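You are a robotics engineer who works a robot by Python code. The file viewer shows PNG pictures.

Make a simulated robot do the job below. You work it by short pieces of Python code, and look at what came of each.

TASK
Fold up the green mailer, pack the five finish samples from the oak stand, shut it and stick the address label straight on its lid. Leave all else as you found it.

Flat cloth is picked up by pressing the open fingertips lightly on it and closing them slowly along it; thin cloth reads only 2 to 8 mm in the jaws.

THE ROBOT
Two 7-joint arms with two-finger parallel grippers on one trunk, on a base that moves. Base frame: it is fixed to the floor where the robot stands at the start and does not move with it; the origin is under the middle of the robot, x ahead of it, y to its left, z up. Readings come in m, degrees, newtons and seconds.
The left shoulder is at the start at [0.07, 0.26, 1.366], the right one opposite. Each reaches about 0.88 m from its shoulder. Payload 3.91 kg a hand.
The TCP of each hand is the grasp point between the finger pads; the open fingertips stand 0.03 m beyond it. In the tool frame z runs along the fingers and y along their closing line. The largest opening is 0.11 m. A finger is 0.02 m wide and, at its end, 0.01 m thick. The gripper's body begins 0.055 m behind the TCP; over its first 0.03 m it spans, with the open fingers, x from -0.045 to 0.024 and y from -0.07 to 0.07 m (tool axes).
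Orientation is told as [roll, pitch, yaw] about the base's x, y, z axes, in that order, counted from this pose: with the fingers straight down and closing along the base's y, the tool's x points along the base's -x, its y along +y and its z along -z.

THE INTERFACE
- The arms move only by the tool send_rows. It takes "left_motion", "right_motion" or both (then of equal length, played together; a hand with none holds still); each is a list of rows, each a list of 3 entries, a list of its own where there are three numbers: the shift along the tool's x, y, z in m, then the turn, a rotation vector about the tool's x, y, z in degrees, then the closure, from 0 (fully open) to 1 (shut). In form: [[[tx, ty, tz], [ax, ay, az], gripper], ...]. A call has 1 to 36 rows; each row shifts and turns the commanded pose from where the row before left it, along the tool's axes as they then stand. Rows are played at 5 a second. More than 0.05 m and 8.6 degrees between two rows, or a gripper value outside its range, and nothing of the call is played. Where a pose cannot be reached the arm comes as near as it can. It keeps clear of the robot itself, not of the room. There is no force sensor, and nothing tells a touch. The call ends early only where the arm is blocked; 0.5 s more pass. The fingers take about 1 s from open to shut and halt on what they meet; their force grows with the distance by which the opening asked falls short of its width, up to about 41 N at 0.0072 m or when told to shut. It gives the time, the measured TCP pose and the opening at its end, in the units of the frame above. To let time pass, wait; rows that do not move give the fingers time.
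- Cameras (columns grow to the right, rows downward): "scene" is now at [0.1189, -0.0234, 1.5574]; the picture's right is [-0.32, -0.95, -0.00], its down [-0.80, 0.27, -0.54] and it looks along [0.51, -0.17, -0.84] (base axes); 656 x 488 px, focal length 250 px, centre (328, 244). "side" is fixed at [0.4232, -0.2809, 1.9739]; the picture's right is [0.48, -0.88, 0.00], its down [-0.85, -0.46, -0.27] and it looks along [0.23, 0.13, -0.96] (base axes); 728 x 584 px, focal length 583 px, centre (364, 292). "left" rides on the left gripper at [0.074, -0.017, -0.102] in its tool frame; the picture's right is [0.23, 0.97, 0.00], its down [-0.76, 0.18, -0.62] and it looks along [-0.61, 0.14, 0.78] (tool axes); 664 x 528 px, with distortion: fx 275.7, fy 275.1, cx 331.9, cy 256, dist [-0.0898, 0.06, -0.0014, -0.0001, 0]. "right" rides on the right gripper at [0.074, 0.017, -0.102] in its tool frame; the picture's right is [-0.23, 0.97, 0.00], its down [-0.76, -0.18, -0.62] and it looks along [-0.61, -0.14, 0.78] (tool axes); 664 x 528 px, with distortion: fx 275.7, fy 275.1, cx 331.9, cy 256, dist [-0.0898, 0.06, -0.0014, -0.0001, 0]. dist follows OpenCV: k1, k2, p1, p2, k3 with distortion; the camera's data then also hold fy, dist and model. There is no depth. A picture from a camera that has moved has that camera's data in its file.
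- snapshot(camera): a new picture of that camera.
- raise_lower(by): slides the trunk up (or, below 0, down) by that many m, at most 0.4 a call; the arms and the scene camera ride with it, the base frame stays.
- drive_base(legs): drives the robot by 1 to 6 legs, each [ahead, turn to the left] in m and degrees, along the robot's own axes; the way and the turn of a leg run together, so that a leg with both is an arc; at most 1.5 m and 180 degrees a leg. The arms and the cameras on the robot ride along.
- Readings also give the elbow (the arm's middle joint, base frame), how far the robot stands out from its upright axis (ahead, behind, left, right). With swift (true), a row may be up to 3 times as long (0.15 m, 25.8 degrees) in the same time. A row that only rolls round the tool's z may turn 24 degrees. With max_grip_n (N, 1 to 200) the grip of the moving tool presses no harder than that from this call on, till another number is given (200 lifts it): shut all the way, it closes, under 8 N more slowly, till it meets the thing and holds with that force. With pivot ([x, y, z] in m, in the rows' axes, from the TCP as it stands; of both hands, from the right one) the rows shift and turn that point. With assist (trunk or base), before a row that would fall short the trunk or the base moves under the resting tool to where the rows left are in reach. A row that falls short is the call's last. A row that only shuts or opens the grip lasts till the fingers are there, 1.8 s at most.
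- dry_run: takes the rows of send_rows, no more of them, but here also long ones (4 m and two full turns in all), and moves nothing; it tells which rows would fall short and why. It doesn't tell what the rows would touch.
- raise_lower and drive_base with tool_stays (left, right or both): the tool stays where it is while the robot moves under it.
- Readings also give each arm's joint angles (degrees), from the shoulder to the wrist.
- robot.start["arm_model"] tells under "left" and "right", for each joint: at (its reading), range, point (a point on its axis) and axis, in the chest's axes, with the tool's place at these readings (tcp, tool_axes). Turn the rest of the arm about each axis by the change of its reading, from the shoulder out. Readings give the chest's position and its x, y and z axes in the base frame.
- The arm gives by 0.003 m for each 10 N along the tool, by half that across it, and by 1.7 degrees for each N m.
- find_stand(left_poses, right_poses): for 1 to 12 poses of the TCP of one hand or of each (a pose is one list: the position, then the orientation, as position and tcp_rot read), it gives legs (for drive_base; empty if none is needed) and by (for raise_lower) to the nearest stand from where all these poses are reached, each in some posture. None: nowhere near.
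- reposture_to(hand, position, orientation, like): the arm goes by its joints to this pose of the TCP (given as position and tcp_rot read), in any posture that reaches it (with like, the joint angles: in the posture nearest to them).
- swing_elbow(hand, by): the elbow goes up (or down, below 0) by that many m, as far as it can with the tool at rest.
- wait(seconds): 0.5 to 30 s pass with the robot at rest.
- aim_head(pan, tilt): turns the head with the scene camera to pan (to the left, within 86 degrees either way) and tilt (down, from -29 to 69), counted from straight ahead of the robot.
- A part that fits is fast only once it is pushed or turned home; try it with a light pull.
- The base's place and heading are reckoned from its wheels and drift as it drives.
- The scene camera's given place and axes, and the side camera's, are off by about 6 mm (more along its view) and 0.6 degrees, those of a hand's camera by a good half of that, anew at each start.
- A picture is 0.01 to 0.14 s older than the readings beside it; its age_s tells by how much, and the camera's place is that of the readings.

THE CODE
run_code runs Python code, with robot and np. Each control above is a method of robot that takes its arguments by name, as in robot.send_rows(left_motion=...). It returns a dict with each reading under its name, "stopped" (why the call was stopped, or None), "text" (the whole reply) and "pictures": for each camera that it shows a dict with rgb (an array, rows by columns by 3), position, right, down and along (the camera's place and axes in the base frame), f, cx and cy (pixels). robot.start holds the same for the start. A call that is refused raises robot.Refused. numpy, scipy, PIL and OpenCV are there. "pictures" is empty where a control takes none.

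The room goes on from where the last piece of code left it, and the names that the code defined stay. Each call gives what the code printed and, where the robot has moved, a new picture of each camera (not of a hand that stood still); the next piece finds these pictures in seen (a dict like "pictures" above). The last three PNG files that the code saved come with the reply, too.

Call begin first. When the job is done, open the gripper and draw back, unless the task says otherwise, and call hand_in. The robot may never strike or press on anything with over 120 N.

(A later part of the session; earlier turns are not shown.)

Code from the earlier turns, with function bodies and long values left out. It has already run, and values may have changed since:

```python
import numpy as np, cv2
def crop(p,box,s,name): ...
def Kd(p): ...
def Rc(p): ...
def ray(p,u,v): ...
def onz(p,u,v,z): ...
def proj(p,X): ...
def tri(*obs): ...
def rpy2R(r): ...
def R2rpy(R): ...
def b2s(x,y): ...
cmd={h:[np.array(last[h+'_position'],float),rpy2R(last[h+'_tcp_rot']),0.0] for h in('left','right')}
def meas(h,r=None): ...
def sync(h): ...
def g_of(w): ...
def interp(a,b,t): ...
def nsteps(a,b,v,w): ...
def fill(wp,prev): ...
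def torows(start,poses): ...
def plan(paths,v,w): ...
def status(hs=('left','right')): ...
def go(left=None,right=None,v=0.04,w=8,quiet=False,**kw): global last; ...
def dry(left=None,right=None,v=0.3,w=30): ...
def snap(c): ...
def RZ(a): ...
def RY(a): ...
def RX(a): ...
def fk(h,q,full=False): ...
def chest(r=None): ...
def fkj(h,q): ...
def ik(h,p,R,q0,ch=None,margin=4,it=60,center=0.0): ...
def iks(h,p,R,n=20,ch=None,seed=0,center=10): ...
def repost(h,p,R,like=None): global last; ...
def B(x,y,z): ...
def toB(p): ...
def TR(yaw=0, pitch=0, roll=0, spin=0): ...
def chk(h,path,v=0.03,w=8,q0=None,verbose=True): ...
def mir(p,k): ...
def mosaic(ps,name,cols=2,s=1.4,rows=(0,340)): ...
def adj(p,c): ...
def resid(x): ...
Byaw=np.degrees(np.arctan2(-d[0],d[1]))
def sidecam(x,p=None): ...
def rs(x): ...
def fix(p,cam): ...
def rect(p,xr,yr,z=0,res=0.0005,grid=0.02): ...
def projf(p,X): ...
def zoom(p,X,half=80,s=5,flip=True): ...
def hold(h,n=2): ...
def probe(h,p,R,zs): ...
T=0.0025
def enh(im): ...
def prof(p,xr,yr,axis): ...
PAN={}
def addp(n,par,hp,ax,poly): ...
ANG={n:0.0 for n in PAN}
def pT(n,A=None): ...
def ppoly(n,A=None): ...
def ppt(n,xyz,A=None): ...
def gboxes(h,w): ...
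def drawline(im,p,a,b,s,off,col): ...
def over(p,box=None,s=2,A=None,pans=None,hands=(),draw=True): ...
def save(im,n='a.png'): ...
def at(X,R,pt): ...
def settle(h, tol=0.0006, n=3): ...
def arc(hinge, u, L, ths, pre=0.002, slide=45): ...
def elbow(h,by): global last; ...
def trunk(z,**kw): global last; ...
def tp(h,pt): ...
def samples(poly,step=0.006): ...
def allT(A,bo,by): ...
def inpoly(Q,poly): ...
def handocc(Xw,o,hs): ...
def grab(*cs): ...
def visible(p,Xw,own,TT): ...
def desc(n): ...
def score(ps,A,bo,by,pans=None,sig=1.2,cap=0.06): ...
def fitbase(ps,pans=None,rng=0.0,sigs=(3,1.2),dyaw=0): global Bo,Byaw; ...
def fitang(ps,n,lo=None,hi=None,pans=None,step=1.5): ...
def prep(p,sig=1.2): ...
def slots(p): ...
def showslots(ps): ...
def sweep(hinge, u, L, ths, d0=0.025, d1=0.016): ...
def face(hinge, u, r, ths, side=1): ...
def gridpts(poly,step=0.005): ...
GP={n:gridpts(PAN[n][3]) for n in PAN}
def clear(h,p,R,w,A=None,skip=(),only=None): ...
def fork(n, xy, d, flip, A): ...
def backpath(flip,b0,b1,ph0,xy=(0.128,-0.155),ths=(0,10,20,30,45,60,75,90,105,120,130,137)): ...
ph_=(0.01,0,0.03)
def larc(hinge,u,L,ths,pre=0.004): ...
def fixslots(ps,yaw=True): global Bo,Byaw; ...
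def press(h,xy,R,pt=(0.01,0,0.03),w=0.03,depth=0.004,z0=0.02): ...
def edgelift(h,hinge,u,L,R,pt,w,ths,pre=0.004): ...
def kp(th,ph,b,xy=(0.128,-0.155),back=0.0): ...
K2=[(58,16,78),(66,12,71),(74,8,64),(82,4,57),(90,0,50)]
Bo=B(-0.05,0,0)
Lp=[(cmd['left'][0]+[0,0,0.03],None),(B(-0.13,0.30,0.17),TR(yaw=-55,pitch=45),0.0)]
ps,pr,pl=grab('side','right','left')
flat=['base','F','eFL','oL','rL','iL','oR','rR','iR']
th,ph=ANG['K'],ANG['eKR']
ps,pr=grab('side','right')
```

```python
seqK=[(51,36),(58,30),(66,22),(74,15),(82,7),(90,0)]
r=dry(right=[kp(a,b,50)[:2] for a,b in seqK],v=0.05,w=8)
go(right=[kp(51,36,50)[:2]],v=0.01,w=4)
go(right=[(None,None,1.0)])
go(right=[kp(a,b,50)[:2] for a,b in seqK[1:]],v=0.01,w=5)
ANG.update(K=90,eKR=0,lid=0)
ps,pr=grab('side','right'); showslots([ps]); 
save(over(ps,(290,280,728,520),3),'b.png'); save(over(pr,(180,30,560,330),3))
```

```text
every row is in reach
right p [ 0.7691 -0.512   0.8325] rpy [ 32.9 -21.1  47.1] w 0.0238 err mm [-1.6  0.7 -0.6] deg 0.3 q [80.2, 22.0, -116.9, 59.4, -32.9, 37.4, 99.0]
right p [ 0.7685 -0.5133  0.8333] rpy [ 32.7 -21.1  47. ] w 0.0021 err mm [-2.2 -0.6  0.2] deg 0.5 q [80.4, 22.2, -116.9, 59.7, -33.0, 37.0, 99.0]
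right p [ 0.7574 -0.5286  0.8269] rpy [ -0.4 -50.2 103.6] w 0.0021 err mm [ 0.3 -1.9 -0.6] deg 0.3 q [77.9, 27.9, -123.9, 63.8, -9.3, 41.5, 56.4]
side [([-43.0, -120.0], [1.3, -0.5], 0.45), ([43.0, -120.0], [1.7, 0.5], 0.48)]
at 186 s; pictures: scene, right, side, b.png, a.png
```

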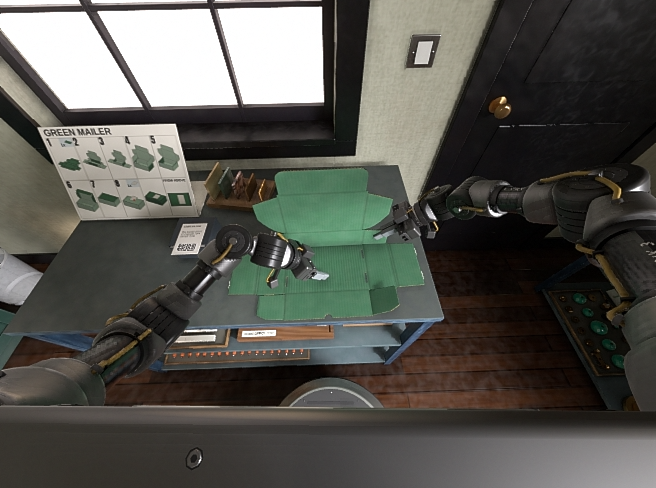

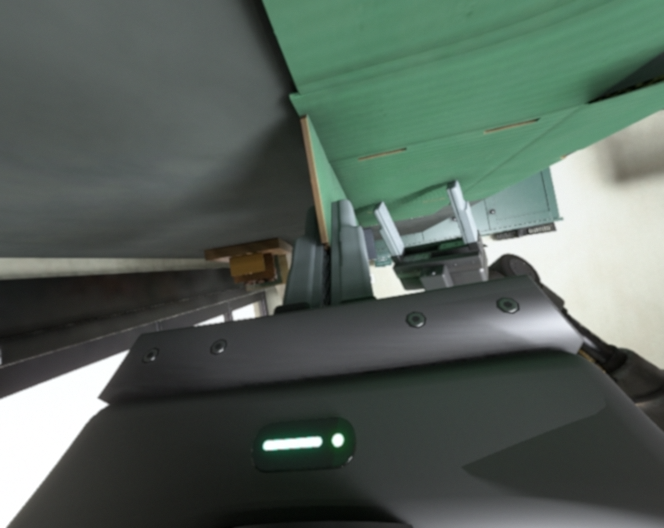

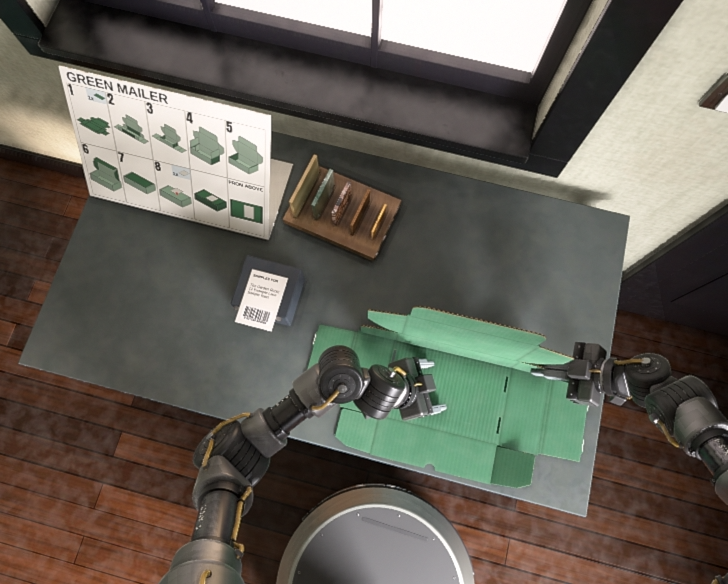

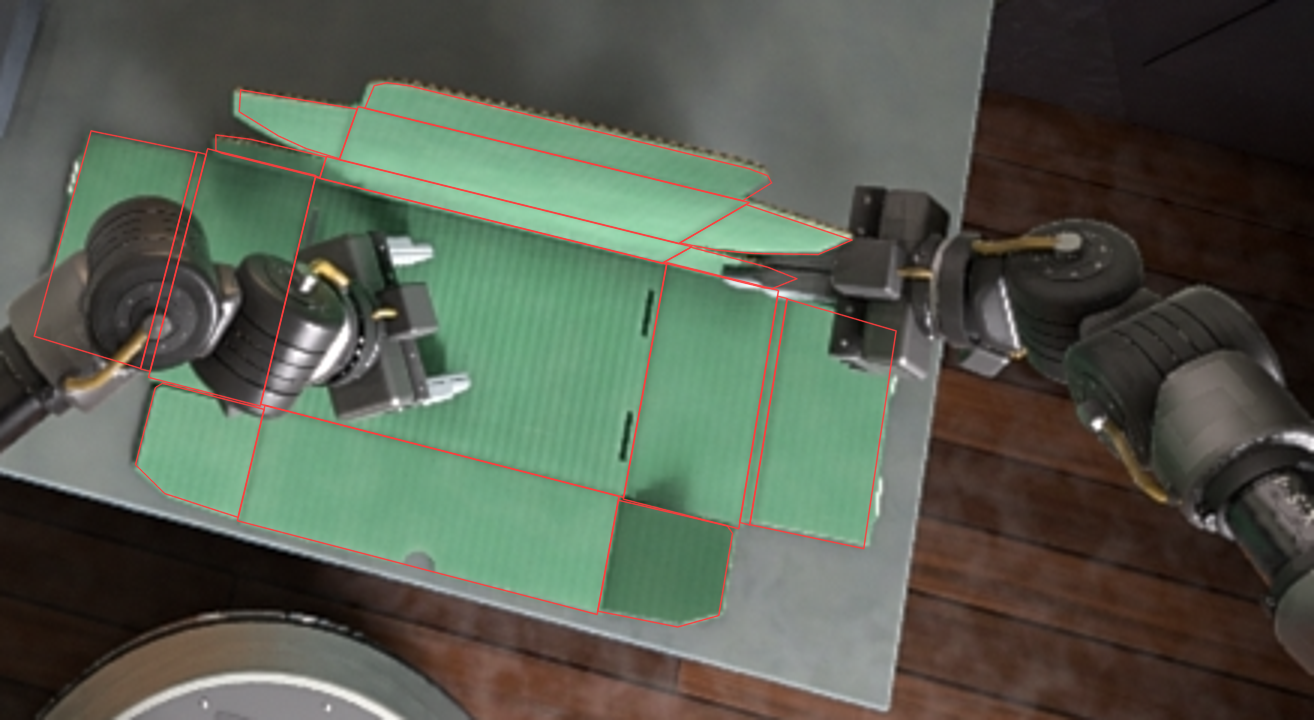

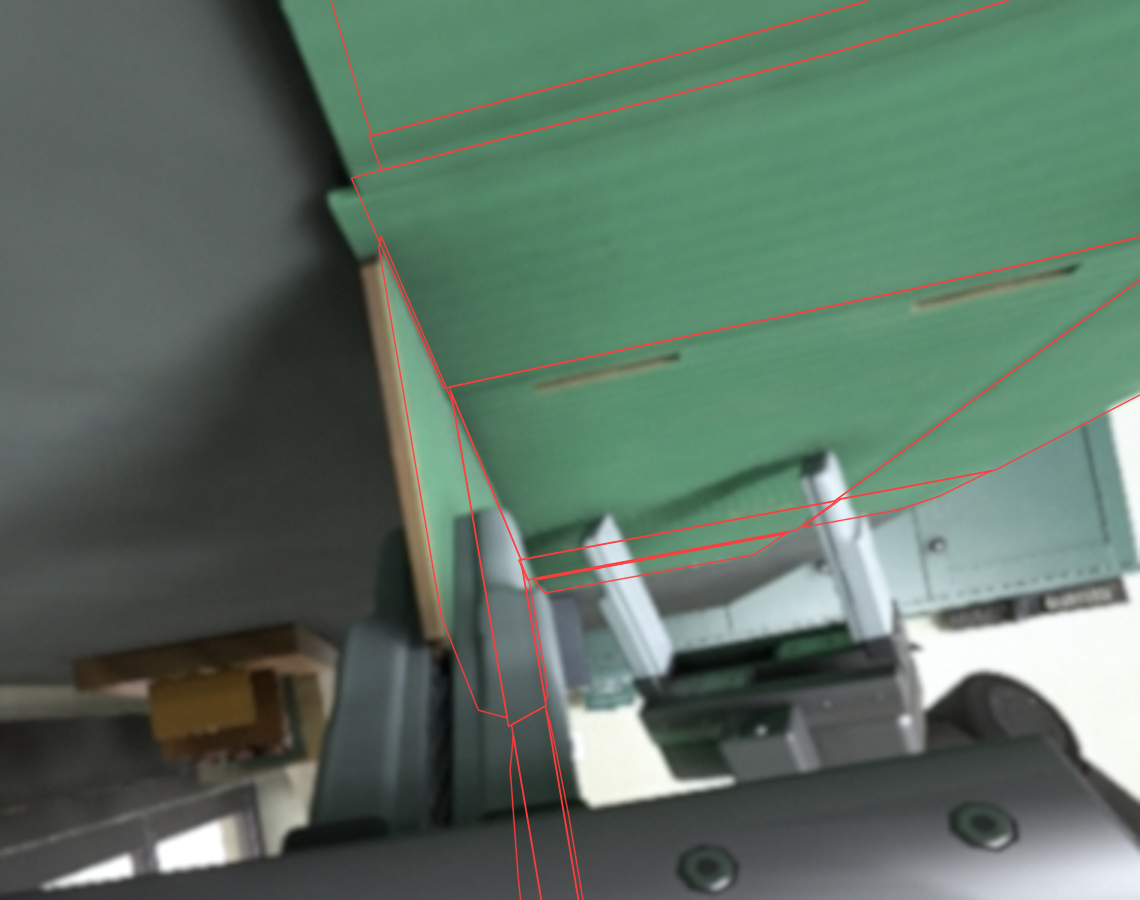

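```python
go(left=[(cmd['left'][0]+[0,0,0.03],None),(B(-0.10,0.28,0.15),TR(yaw=-65,pitch=50),0.0)],v=0.03)
dz=np.array([0,0,-0.0015])
go(right=[(kp(a,0,50)[0]+dz,kp(a,0,50)[1]) for a in(90,96,102,108,114,120,125,130,134)],v=0.01,w=5)
ps,pr,pl=grab('side','right','left'); ANG.update(K=134,lid=5)
fitang([pl],'K',pans=['K','eKL']); fitang([pl,ps],'lid'); save(over(pl,(50,0,650,330),2.5),'a.png'); save(over(ps,(290,280,728,580),3),'b.png')
go(right=[(kp(a,0,50)[0]+dz,kp(a,0,50)[1]) for a in(128,120,112,104,96,90)],v=0.01,w=5)
go(right=[(None,None,g_of(0.03))]); last=robot.wait(seconds=1)
ps,pr,pl=grab('side','right','left'); ANG.update(K=90,lid=0)
fitbase([ps],pans=flat,sigs=(2,1)); fixslots([ps]); fitang([ps],'K',70,97); fitang([pl],'K',70,110);fitang([pl],'lid',-10,10); fitang([pr],'eKR',-10,40); save(over(ps,(290,280,728,520),3),'c.png')
```

```text
left p [ 0.4744 -0.123   0.91  ] rpy [ -0.1 -50.2 -51.8] w 0.1096 err mm [-0.2  0.2 -0.3] deg 0.3 q [1.7, 62.3, -12.1, 125.3, -53.5, -3.1, 55.5]
right p [ 0.7106 -0.5384  0.8089] rpy [-56.1 -33.6 142.6] w 0.0021 err mm [-1.9 -1.1  1.4] deg 0.4 q [67.4, 40.8, -122.5, 88.6, 16.7, 6.6, 16.8]
K 140.8 score 10.6 next 1.9
lid -10.0 score 52.7 next 45.3
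right p [ 0.7566 -0.5266  0.8262] rpy [ -0.1 -50.2 103.7] w 0.0019 err mm [-0.5  0.1  0.2] deg 0.3 q [77.0, 28.6, -120.3, 64.2, -13.9, 41.1, 53.4]
right p [ 0.7566 -0.5263  0.8264] rpy [  0.  -49.6 103.6] w 0.03 err mm [-0.5  0.4  0.4] deg 0.4 q [77.3, 28.4, -120.5, 64.4, -14.2, 40.8, 53.5]
base moved mm [-2.5  2.7] deg 0.49 -> [ 0.6337 -0.3703  0.7603] 13.89
slots 4 shift [ 1.4 -0.9] 0.05 [ 0.6352 -0.3708  0.7603] 13.94
K 89.5 score 94.8 next -3.0
K 91.0 score 62.6 next 28.9
lid -0.2 score 35.2 next 2.3
eKR 7.2 score 25.1 next 11.1
at 197 s; pictures: scene, right, left, side, a.png, b.png, c.png
```

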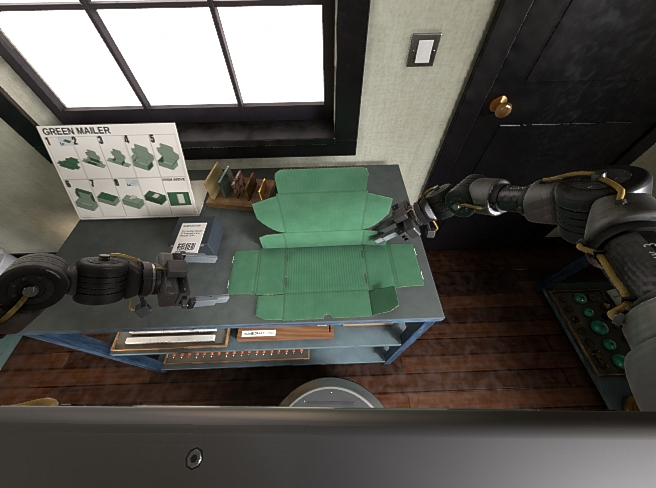

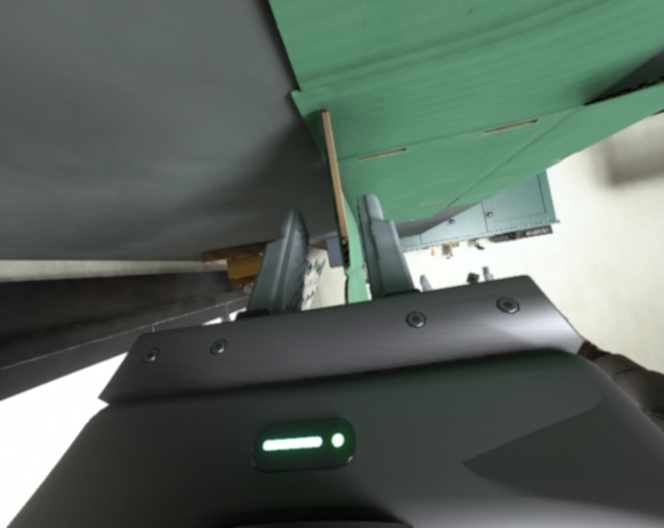

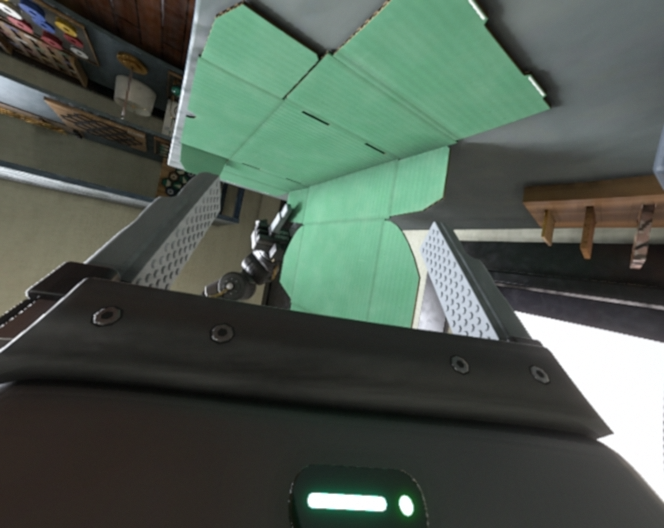

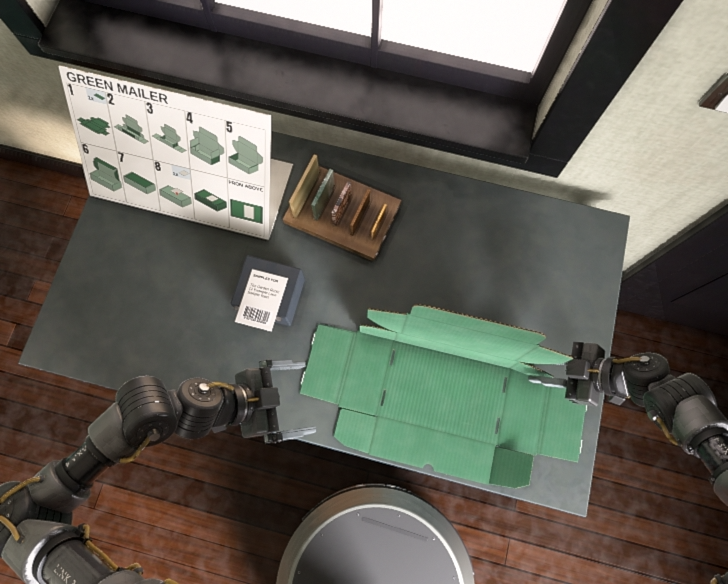

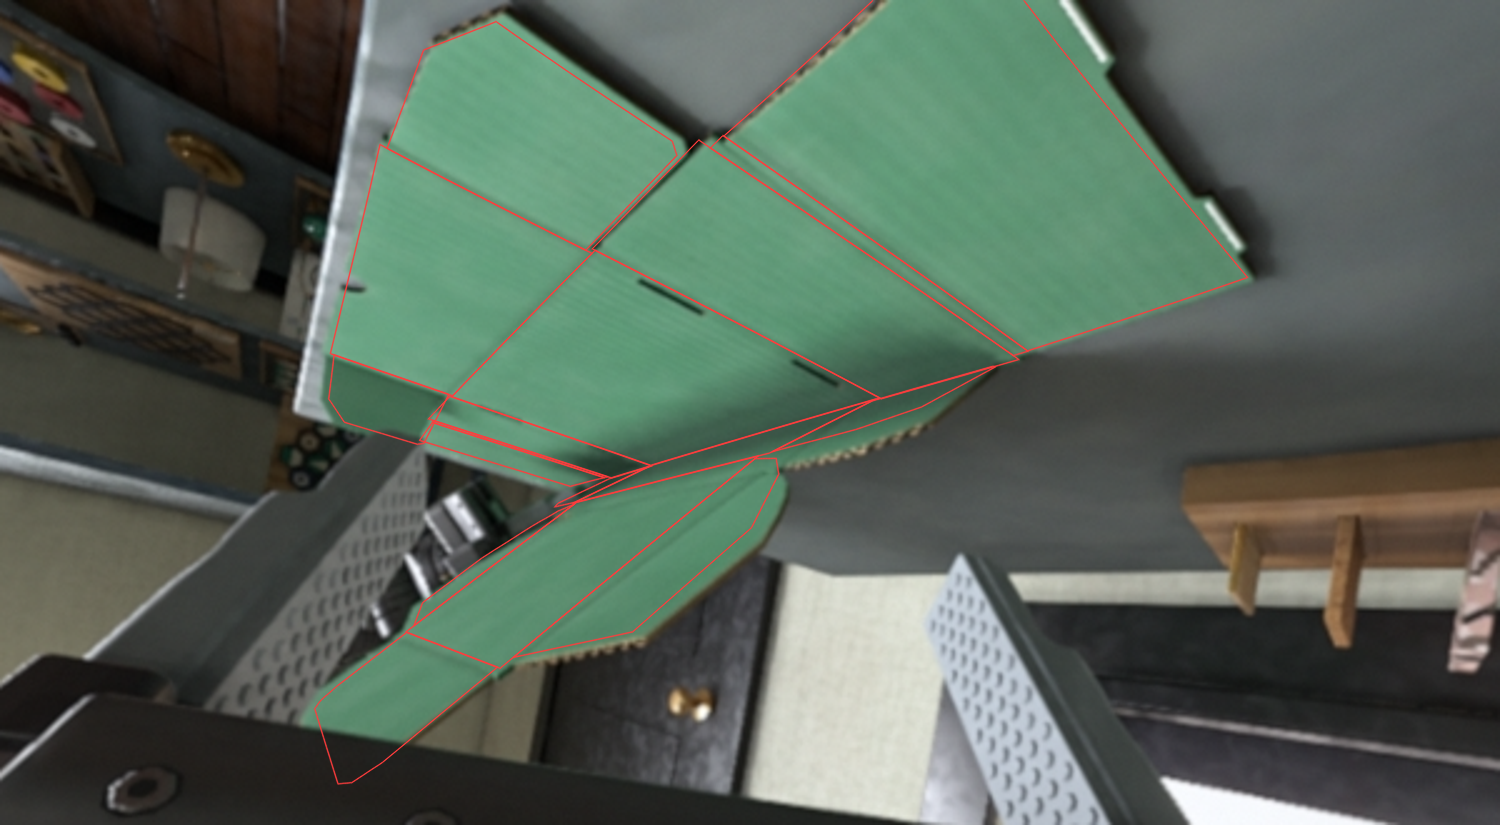

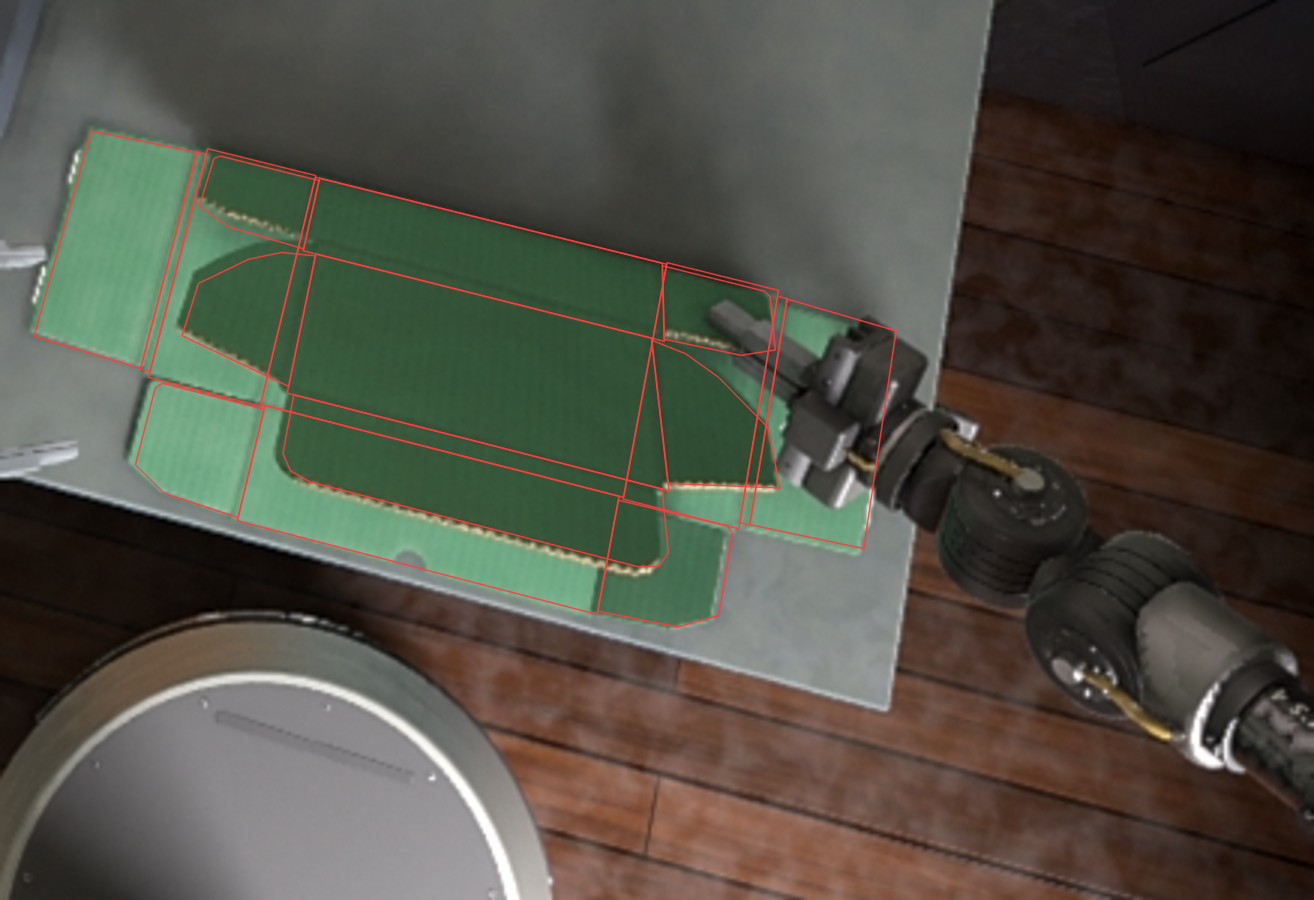

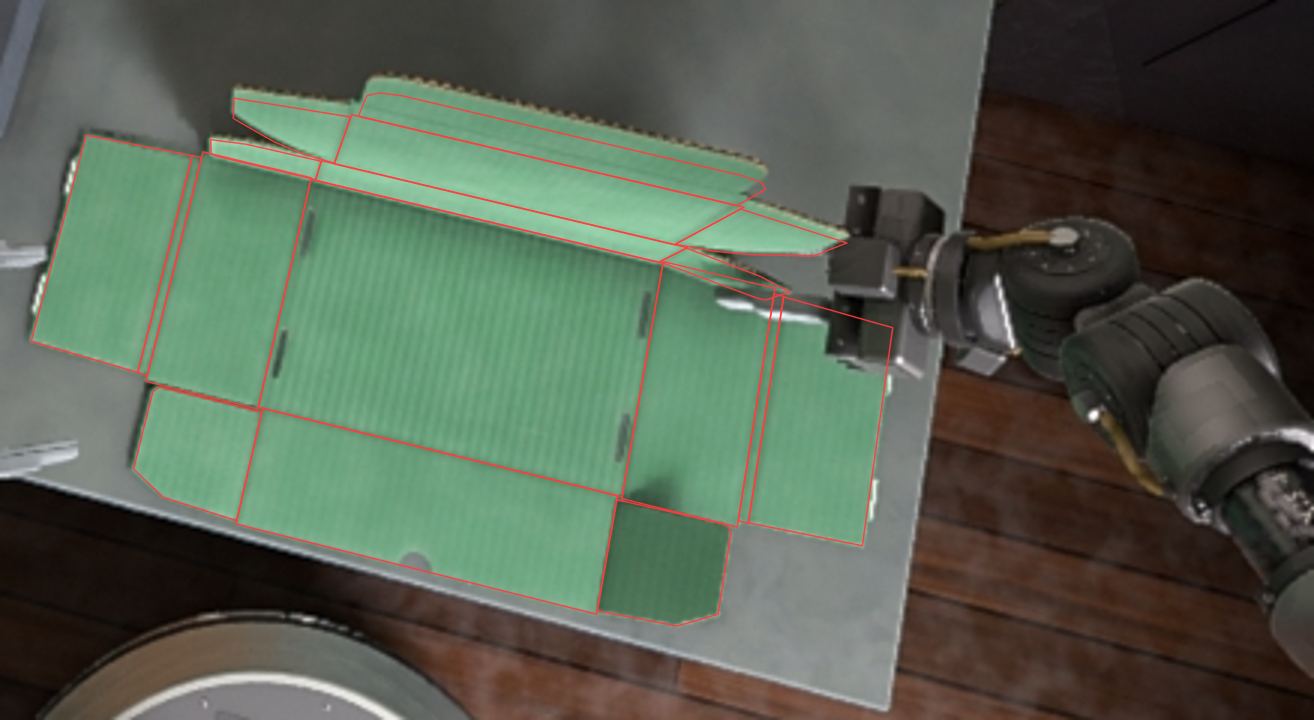

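```python
ANG.update(K=89.4,lid=0,eKR=9)
p,R=cmd['right'][:2]
go(right=[(p-R[:,2]*0.06,None),(B(-0.02,-0.27,0.15),None)],v=0.025,quiet=True)
trunk(1.41)
Rf=TR(pitch=5,spin=80); wf=0.06; pf_=(0,wf/2,0.03); Rf=TR(pitch=4,spin=90)
Yp=-0.065
for th,q in zip([0,45,90,135],sweep((-0.0813,Yp,0),(-1,0,0),0.0784,[0,45,90,135],d0=0.0)):
    p=at(B(*q),Rf,pf_); print(th,clear('right',p,Rf,wf,{**ANG,'F':th},skip=('F','table','base'))[:2],[np.round(x) for x in iks('right',p,Rf,n=10)])
Rh=TR(pitch=12,yaw=-10)
for th in(90,112,135): print(clear('left',at(B(0.03,0.06,T),Rh,ph_),Rh,0.08,{**ANG,'F':th},skip=('base','table'))[:3])
print([np.round(x) for x in iks('left',at(B(0.03,0.06,T),Rh,ph_),Rh,n=10)])
status()
```

```text
None [0.1352, -0.4843, 1.4077]
0 [(47.0, 'eFR', 'tip+'), (47.1, 'eFR', 'tip-')] [array([ 45.,   8., -93.,  75., -62., -43.,  53.]), array([  3.,  -5., -38.,  81.,  29., -82., -84.])]
45 [(47.1, 'eFR', 'tip+'), (50.4, 'eFR', 'fing+')] [array([  56.,    7., -102.,   81.,  -66.,  -35.,   67.]), array([  8.,  -3., -26.,  86., -40., -91., -27.]), array([  6.,  -2., -33.,  88.,  -6., -91., -54.]), array([  8.,  -3., -43.,  86.,  36., -91., -86.])]
90 [(47.0, 'eFR', 'tip+'), (47.9, 'eFR', 'fing+')] [array([  59.,    5., -100.,   72.,  -65.,  -29.,   61.]), array([ 14.,  -6., -25.,  80., -24., -92., -43.]), array([ 13.,  -6., -32.,  81.,   7., -92., -68.]), array([ 14.,  -7., -37.,  79.,  32., -91., -88.])]
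135 [(30.8, 'lid', 'body'), (39.6, 'dR', 'body')] [array([ 56.,   2., -93.,  55., -63., -28.,  44.]), array([ 19., -11., -28.,  67.,  19., -84., -83.]), array([ 23.,  -6., -26.,  65., -30., -83., -37.])]
[(11.9, 'lid', 'block'), (16.9, 'oL', 'tip+'), (18.9, 'lid', 'wrist')]
[(11.9, 'lid', 'block'), (16.9, 'oL', 'tip+'), (18.9, 'lid', 'wrist')]
[(11.9, 'lid', 'block'), (16.9, 'oL', 'tip+'), (18.9, 'lid', 'wrist')]
[array([ 41.,   5., -65.,  49., -45., -47.,  92.]), array([ 21.,  -8., -23.,  58.,   6., -68.,  12.])]
left p [ 0.476  -0.1227  1.0747] rpy [ -0.2 -50.1 -51.6] w 0.1096 err mm [0. 0. 0.] deg 0.0 q [1.6, 62.0, -11.5, 125.3, -54.1, -3.1, 55.5]
right p [ 0.6786 -0.6362  1.0768] rpy [  0.  -49.7 103.6] w 0.03 err mm [0. 0. 0.] deg 0.0 q [90.0, 52.1, -123.1, 95.8, -21.2, 33.2, 49.9]
at 201 s; pictures: scene, right, left, side
```

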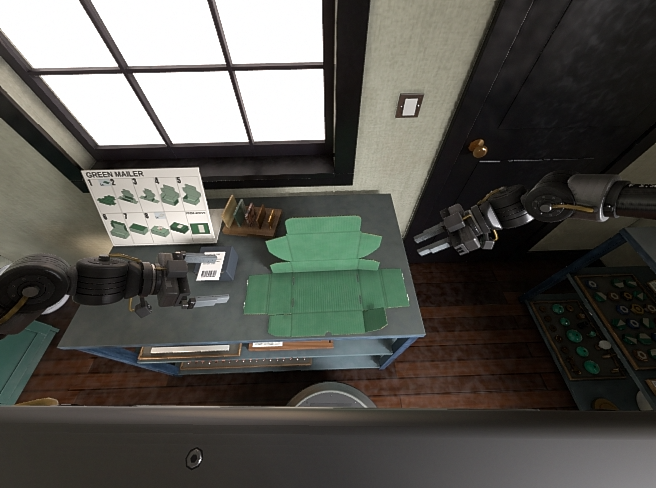

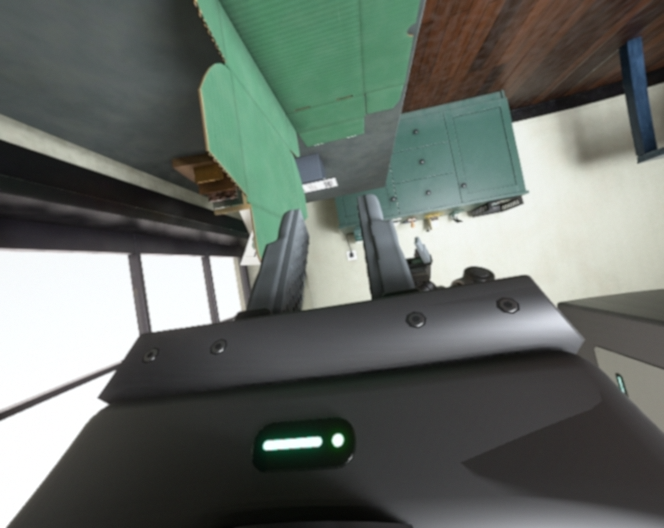

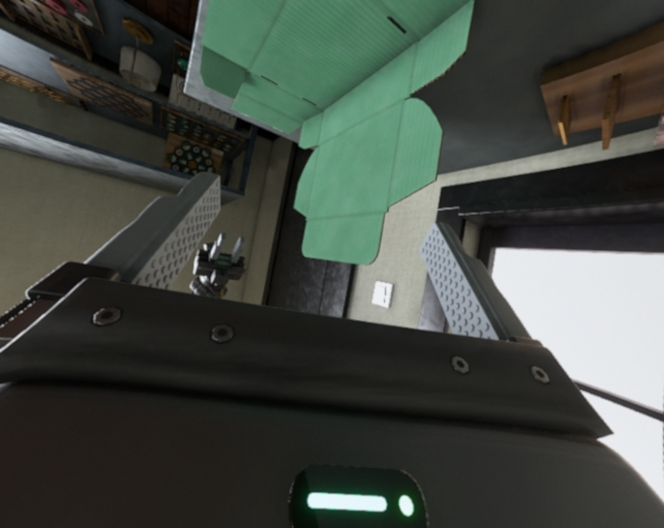

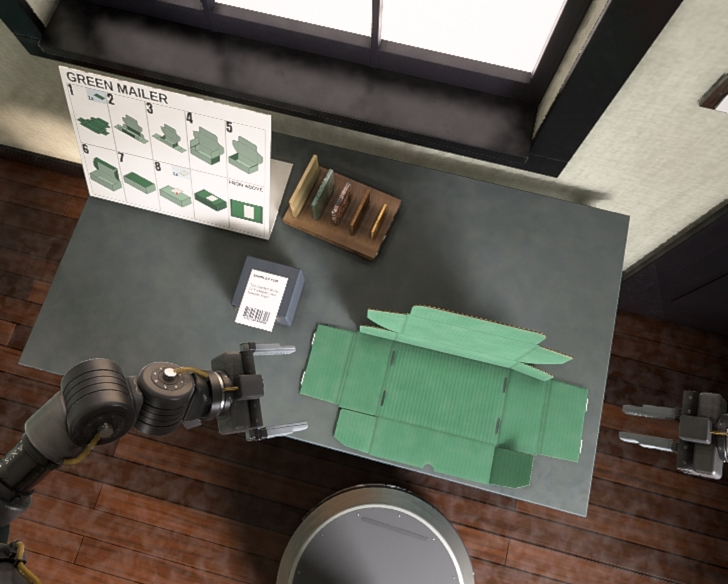

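```python
def armclear(h,q,A=None,only=None):
    cp,cR=chest(); p,R,pts,J=fkj(h,q); pts=pts@cR.T+cp; TT=allT(A or ANG,Bo,Byaw); out=[]
    C=[('j6',pts[5],0.065),('j5',pts[4],0.062),('fore',pts[4]*.67+pts[3]*.33,0.05),('fore',pts[4]*.33+pts[3]*.67,0.055),('elb',pts[3],0.075)]
    for n in only or PAN:
        Q=GP[n]@TT[n][0].T+TT[n][1]
        out+=[(round(float(np.linalg.norm(Q-c,axis=1).min()-r_)*1000),n,nm) for nm,c,r_ in C]
    out+=[(round(float(c[2]-r_-Bo[2])*1000),'table',nm) for nm,c,r_ in C]
    return sorted(out)
def vet(h,path,A=None,skip=(),v=0.02,w=8,do_dry=True):
    out=plan({h:path},v,w)[h]; q=np.array(last[h+'_joint angles']); worst=0; cl=[];ac=[]
    for i,ps_ in enumerate(out):
        q,e=ik(h,ps_[0],ps_[1],q,it=20,center=2); worst=max(worst,e)
        cl.append((*clear(h,ps_[0],ps_[1],0.11*(1-ps_[2]),A,skip)[0],i)); ac.append((*armclear(h,q,A)[0],i))
    print(h,'n',len(out),'ik',round(worst,4),np.round(q),'clear',min(cl),'arm',min(ac))
    if do_dry:
        vv=0.05
        while len(plan({h:path},vv,vv*160)[h])>36 and vv<1: vv*=1.4
        r=dry(**{h:path},v=vv,w=vv*160); return 'every row is in reach' in r['text']
Rh=TR(pitch=15,yaw=-10)
Lp=[(B(-0.06,0.18,0.17),TR(pitch=30,yaw=-30),g_of(0.08)),(at(B(0.025,0.06,0.03),Rh,ph_),Rh)]
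Rp=[(B(-0.12,-0.2,0.17),TR(roll=22,spin=90),g_of(wf)),(at(B(-0.167,Yp,0.04),Rf,pf_),Rf)]
ok1=vet('left',Lp); ok2=vet('right',Rp)
if ok1 and ok2:
    go(left=Lp); press('left',(0.025,0.06),Rh,w=0.08); go(right=Rp)
    ps,pr=grab('side','right'); fitbase([pr],pans=['base','F','oR','eFR'],sigs=(1,)); showslots([ps,pr]); save(over(pr,(100,0,600,330),3))
```

```text
left n 19 ik 0.0 [ 32.   7. -50.  63. -42. -61.  80.] clear (22.0, 'lid', 'block', 18) arm (40, 'tuck', 'j6', 18)
every row is in reach
right n 19 ik 0.0 [  54.    8. -104.   85.  -65.  -37.   70.] clear (38.2, 'F', 'tip+', 18) arm (135, 'tuck', 'j5', 17)
every row is in reach
left p [ 0.6477 -0.308   0.823 ] rpy [ -0.1 -15.2   3.7] w 0.0794 err mm [ 0.8 -1.6  1.1] deg 0.3 q [29.3, 5.9, -44.7, 64.5, -38.0, -64.5, 72.1]
press left [0.0268 0.0579 0.0013]
right p [ 0.5145 -0.4668  0.8326] rpy [ -4.1  -0.1 103.9] w 0.0594 err mm [-1.3  0.6  0.3] deg 0.1 q [65.6, 1.0, -126.1, 87.4, -52.0, -27.0, 83.0]
base moved mm [ 3.6 -1.7] deg -0.33 -> [ 0.6391 -0.3716  0.7603] 13.61
side [([-43.0, -120.0], [-10.7, 1.8], 0.65), ([43.0, -120.0], [-2.5, 1.5], 0.77)]
right [([-43.0, -120.0], [-0.5, -0.5], 0.31), ([43.0, -120.0], [-0.5, -0.5], 0.35)]
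at 208 s; pictures: scene, right, left, side, a.png
```

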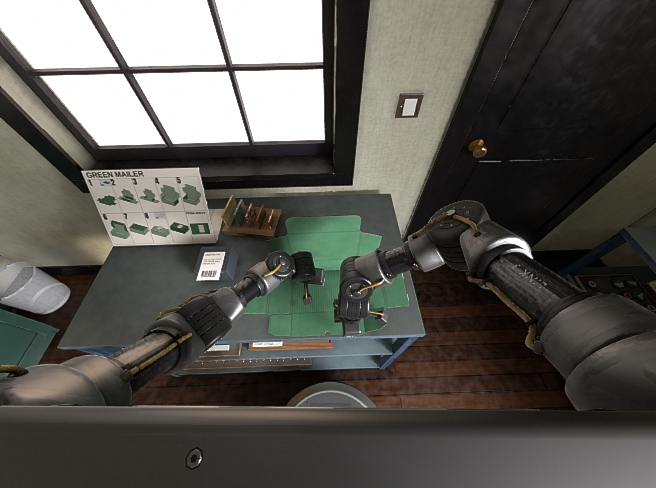

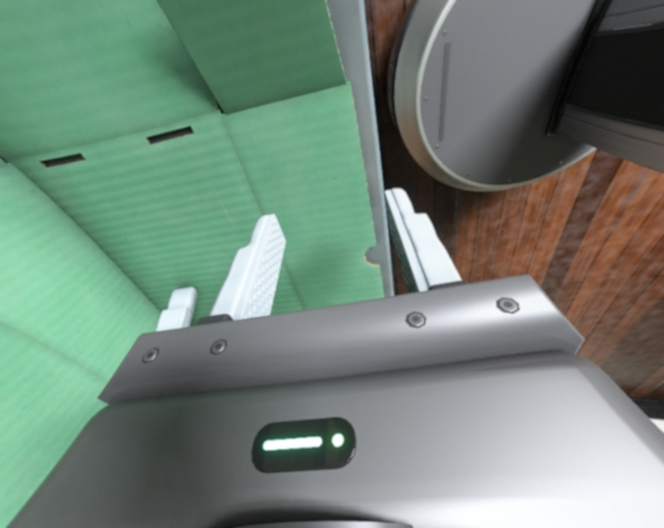

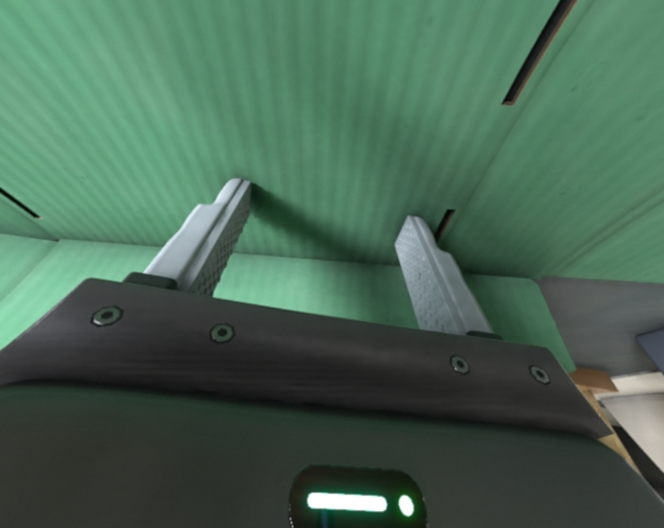

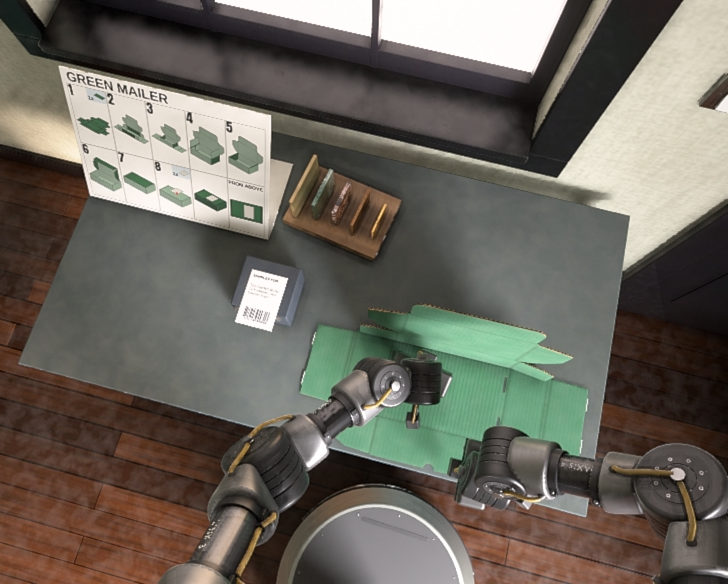

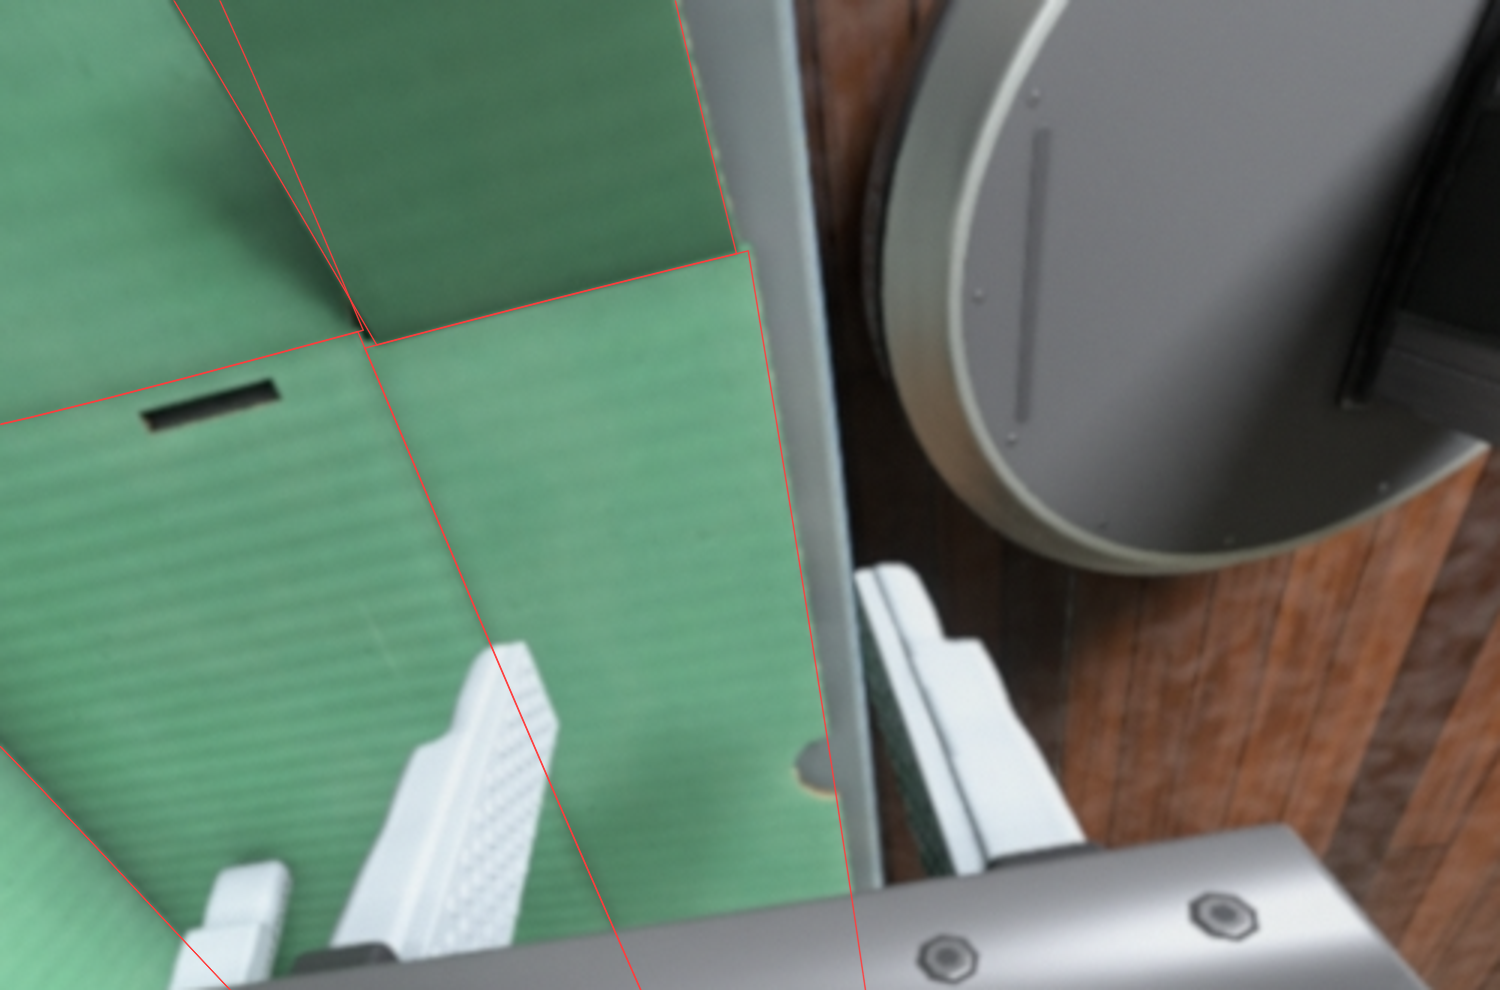

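```python
fixslots([pr])
wf=0.08; pf_=(0,wf/2,0.03)
edgelift('right',(-0.0813,Yp,0),(-1,0,0),0.0784,Rf,pf_,wf,[2,5,9,15,22,30,38,45],pre=0.0035)
pr0=grab('right')
p0=cmd['right'][0]; go(right=[(p0+RZ(Byaw)@np.array([-0.01,0,0.003]),None),(p0+RZ(Byaw)@np.array([-0.035,0,0.0]),None)],v=0.012,quiet=True)
pr=grab('right'); showslots([pr]); fixslots([pr]); fitang([pr],'F',0,60); save(np.hstack([over(pr0,(180,0,480,330),3,A={**ANG,'F':45}),over(pr,(180,0,480,330),3)]))
```

```text
slots 2 shift [-0.5 -0.5] 0.0 [ 0.6387 -0.3722  0.7603] 13.61
at edge r,z 0.07722901821361162 -0.0004187608782836305 L 0.0784 0.0797
end r 0.07497177504157178 th 45.950696946294784
right [([-43.0, -120.0], [4.5, 0.5], 0.33), ([43.0, -120.0], [5.0, 2.3], 0.36)]
slots 2 shift [4.7 1.4] 0.0 [ 0.643  -0.3697  0.7603] 13.61
F 0.4 score 5.4 next -3.4
at 214 s; pictures: scene, right, side, a.png
```

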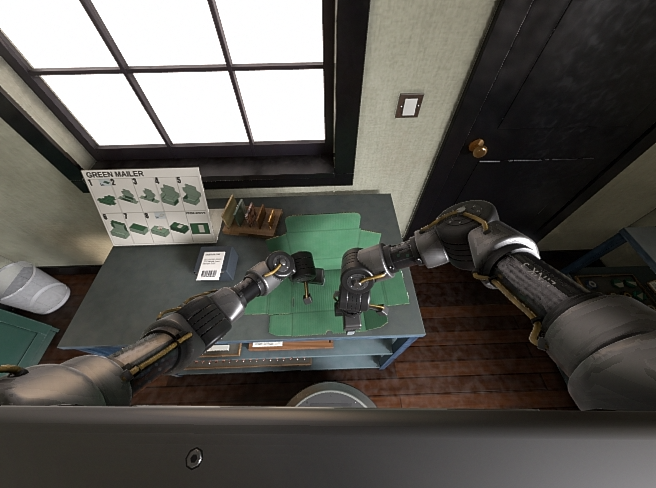

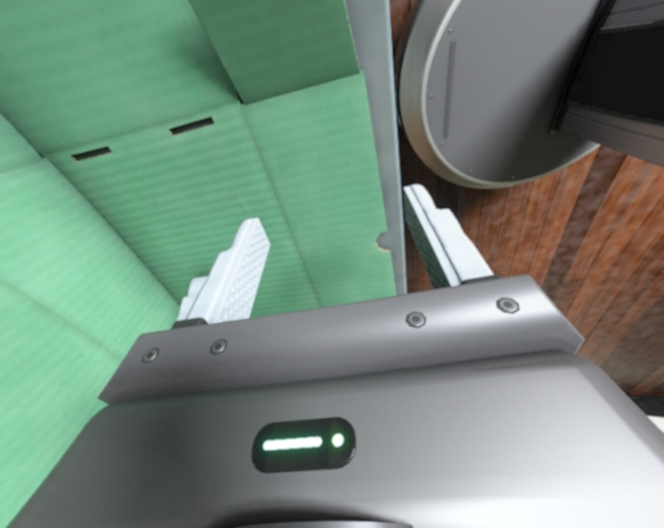

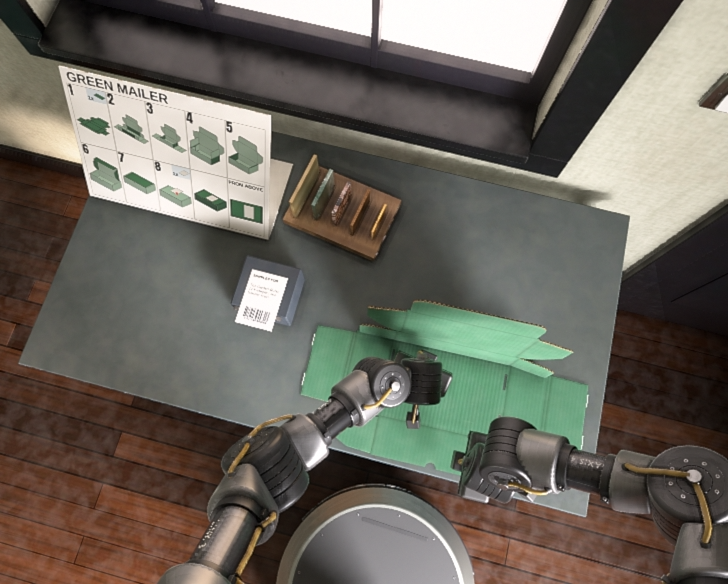

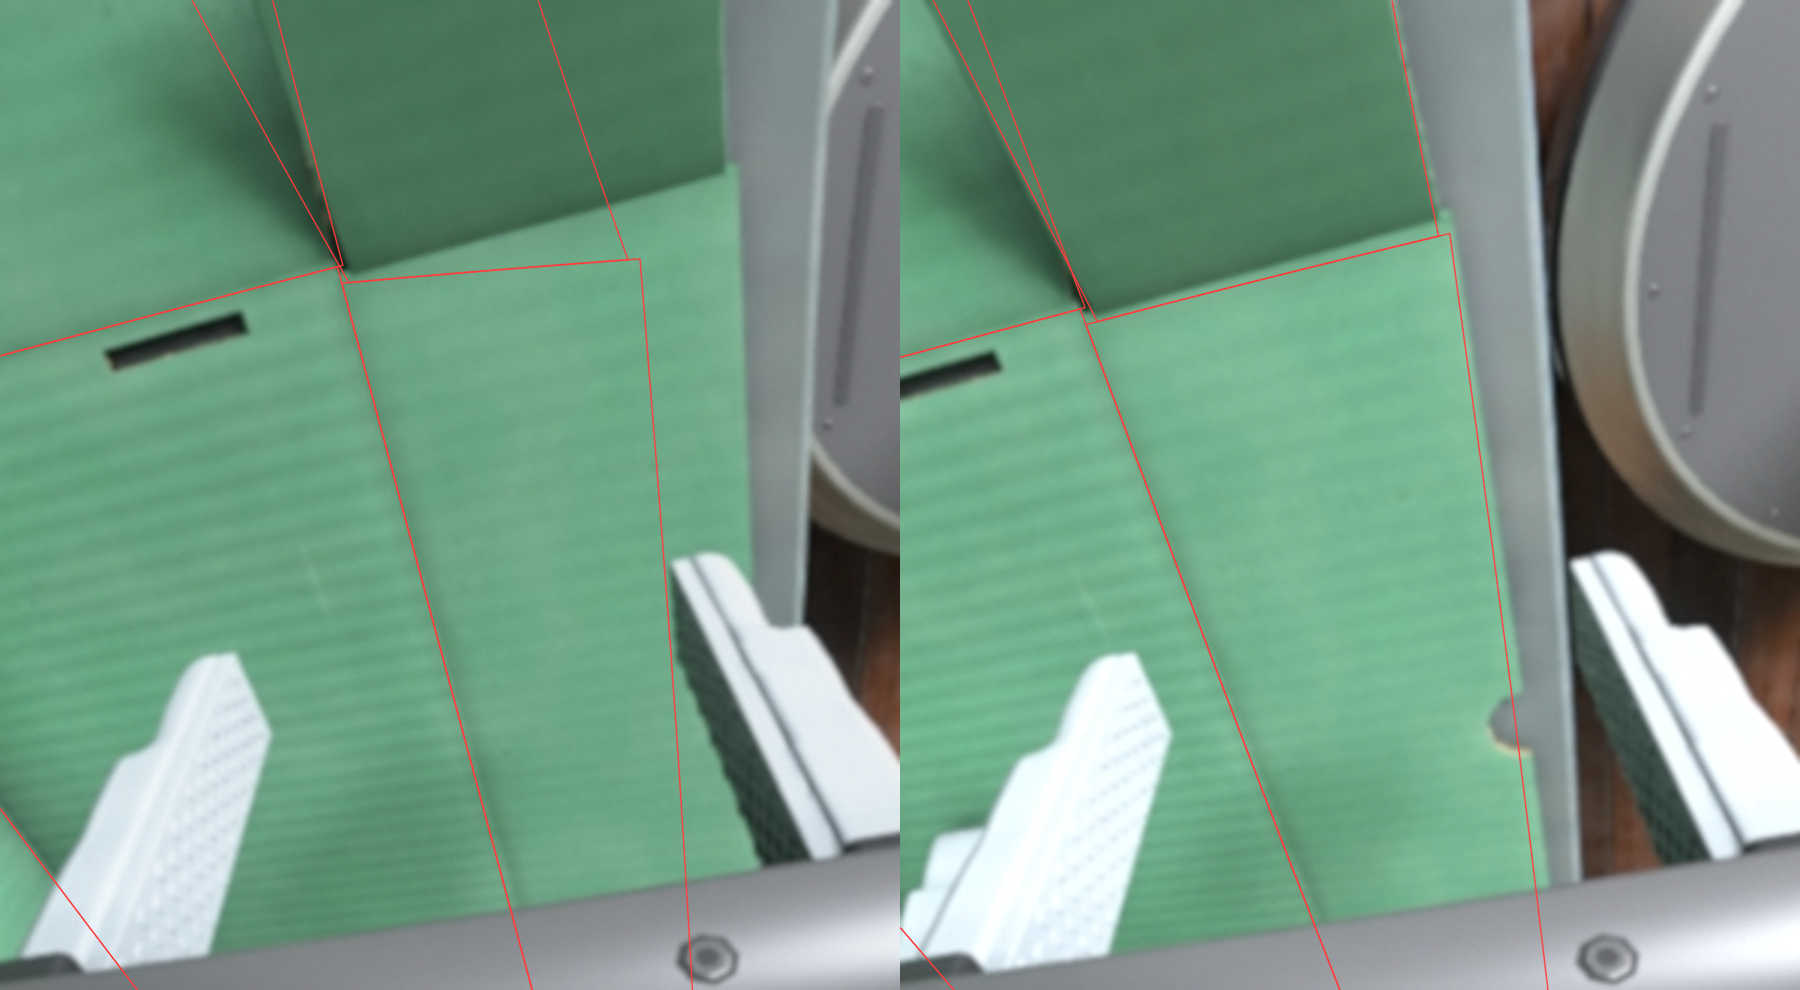

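```python
go(right=[(at(B(-0.2,-0.12,0.09),Rf,pf_),None)],quiet=True)
go(left=[(cmd['left'][0]+[0,0,-0.002],None)],quiet=True)
go(left=[(cmd['left'][0]+RZ(Byaw)@np.array([-0.05,0,0]),None)],v=0.008)
Bo=B(-0.035,0,0); Byaw+=1.3
ps,pr,pl=grab('side','right','left'); fitbase([ps],pans=flat,rng=0.018,sigs=(2,1)); fitbase([pr],pans=['base','F','oR','eFR'],sigs=(2,1)); showslots([ps,pr,pl]); save(over(pr,(100,0,600,330),3)); save(over(ps,(290,280,728,520),3),'c.png')
print(tp('left',ph_))
```

```text
left p [ 0.6016 -0.32    0.7943] rpy [  0.  -16.    3.7] w 0.0794 err mm [ 3.3 -1.8  5.9] deg 1.0 q [24.5, 8.7, -51.3, 69.8, -31.5, -63.6, 73.2]
base moved mm [-4.8  0.4] deg 1.87 -> [ 0.6043 -0.3788  0.7603] 16.78
base moved mm [ 3.2 -0.8] deg 0.12 -> [ 0.6075 -0.3786  0.7603] 16.9
side [([-43.0, -120.0], [-2.0, -2.0], 0.71), ([43.0, -120.0], [-1.3, -1.8], 0.75)]
right [([-43.0, -120.0], [-0.3, -0.5], 0.45), ([43.0, -120.0], [-0.3, -0.5], 0.49)]
left [([-43.0, 120.0], [-2.3, -1.7], 0.29), ([43.0, -120.0], [-0.8, -3.0], 0.3)]
[0.0101 0.0581 0.0024]
at 217 s; pictures: scene, right, left, side, a.png, c.png
```

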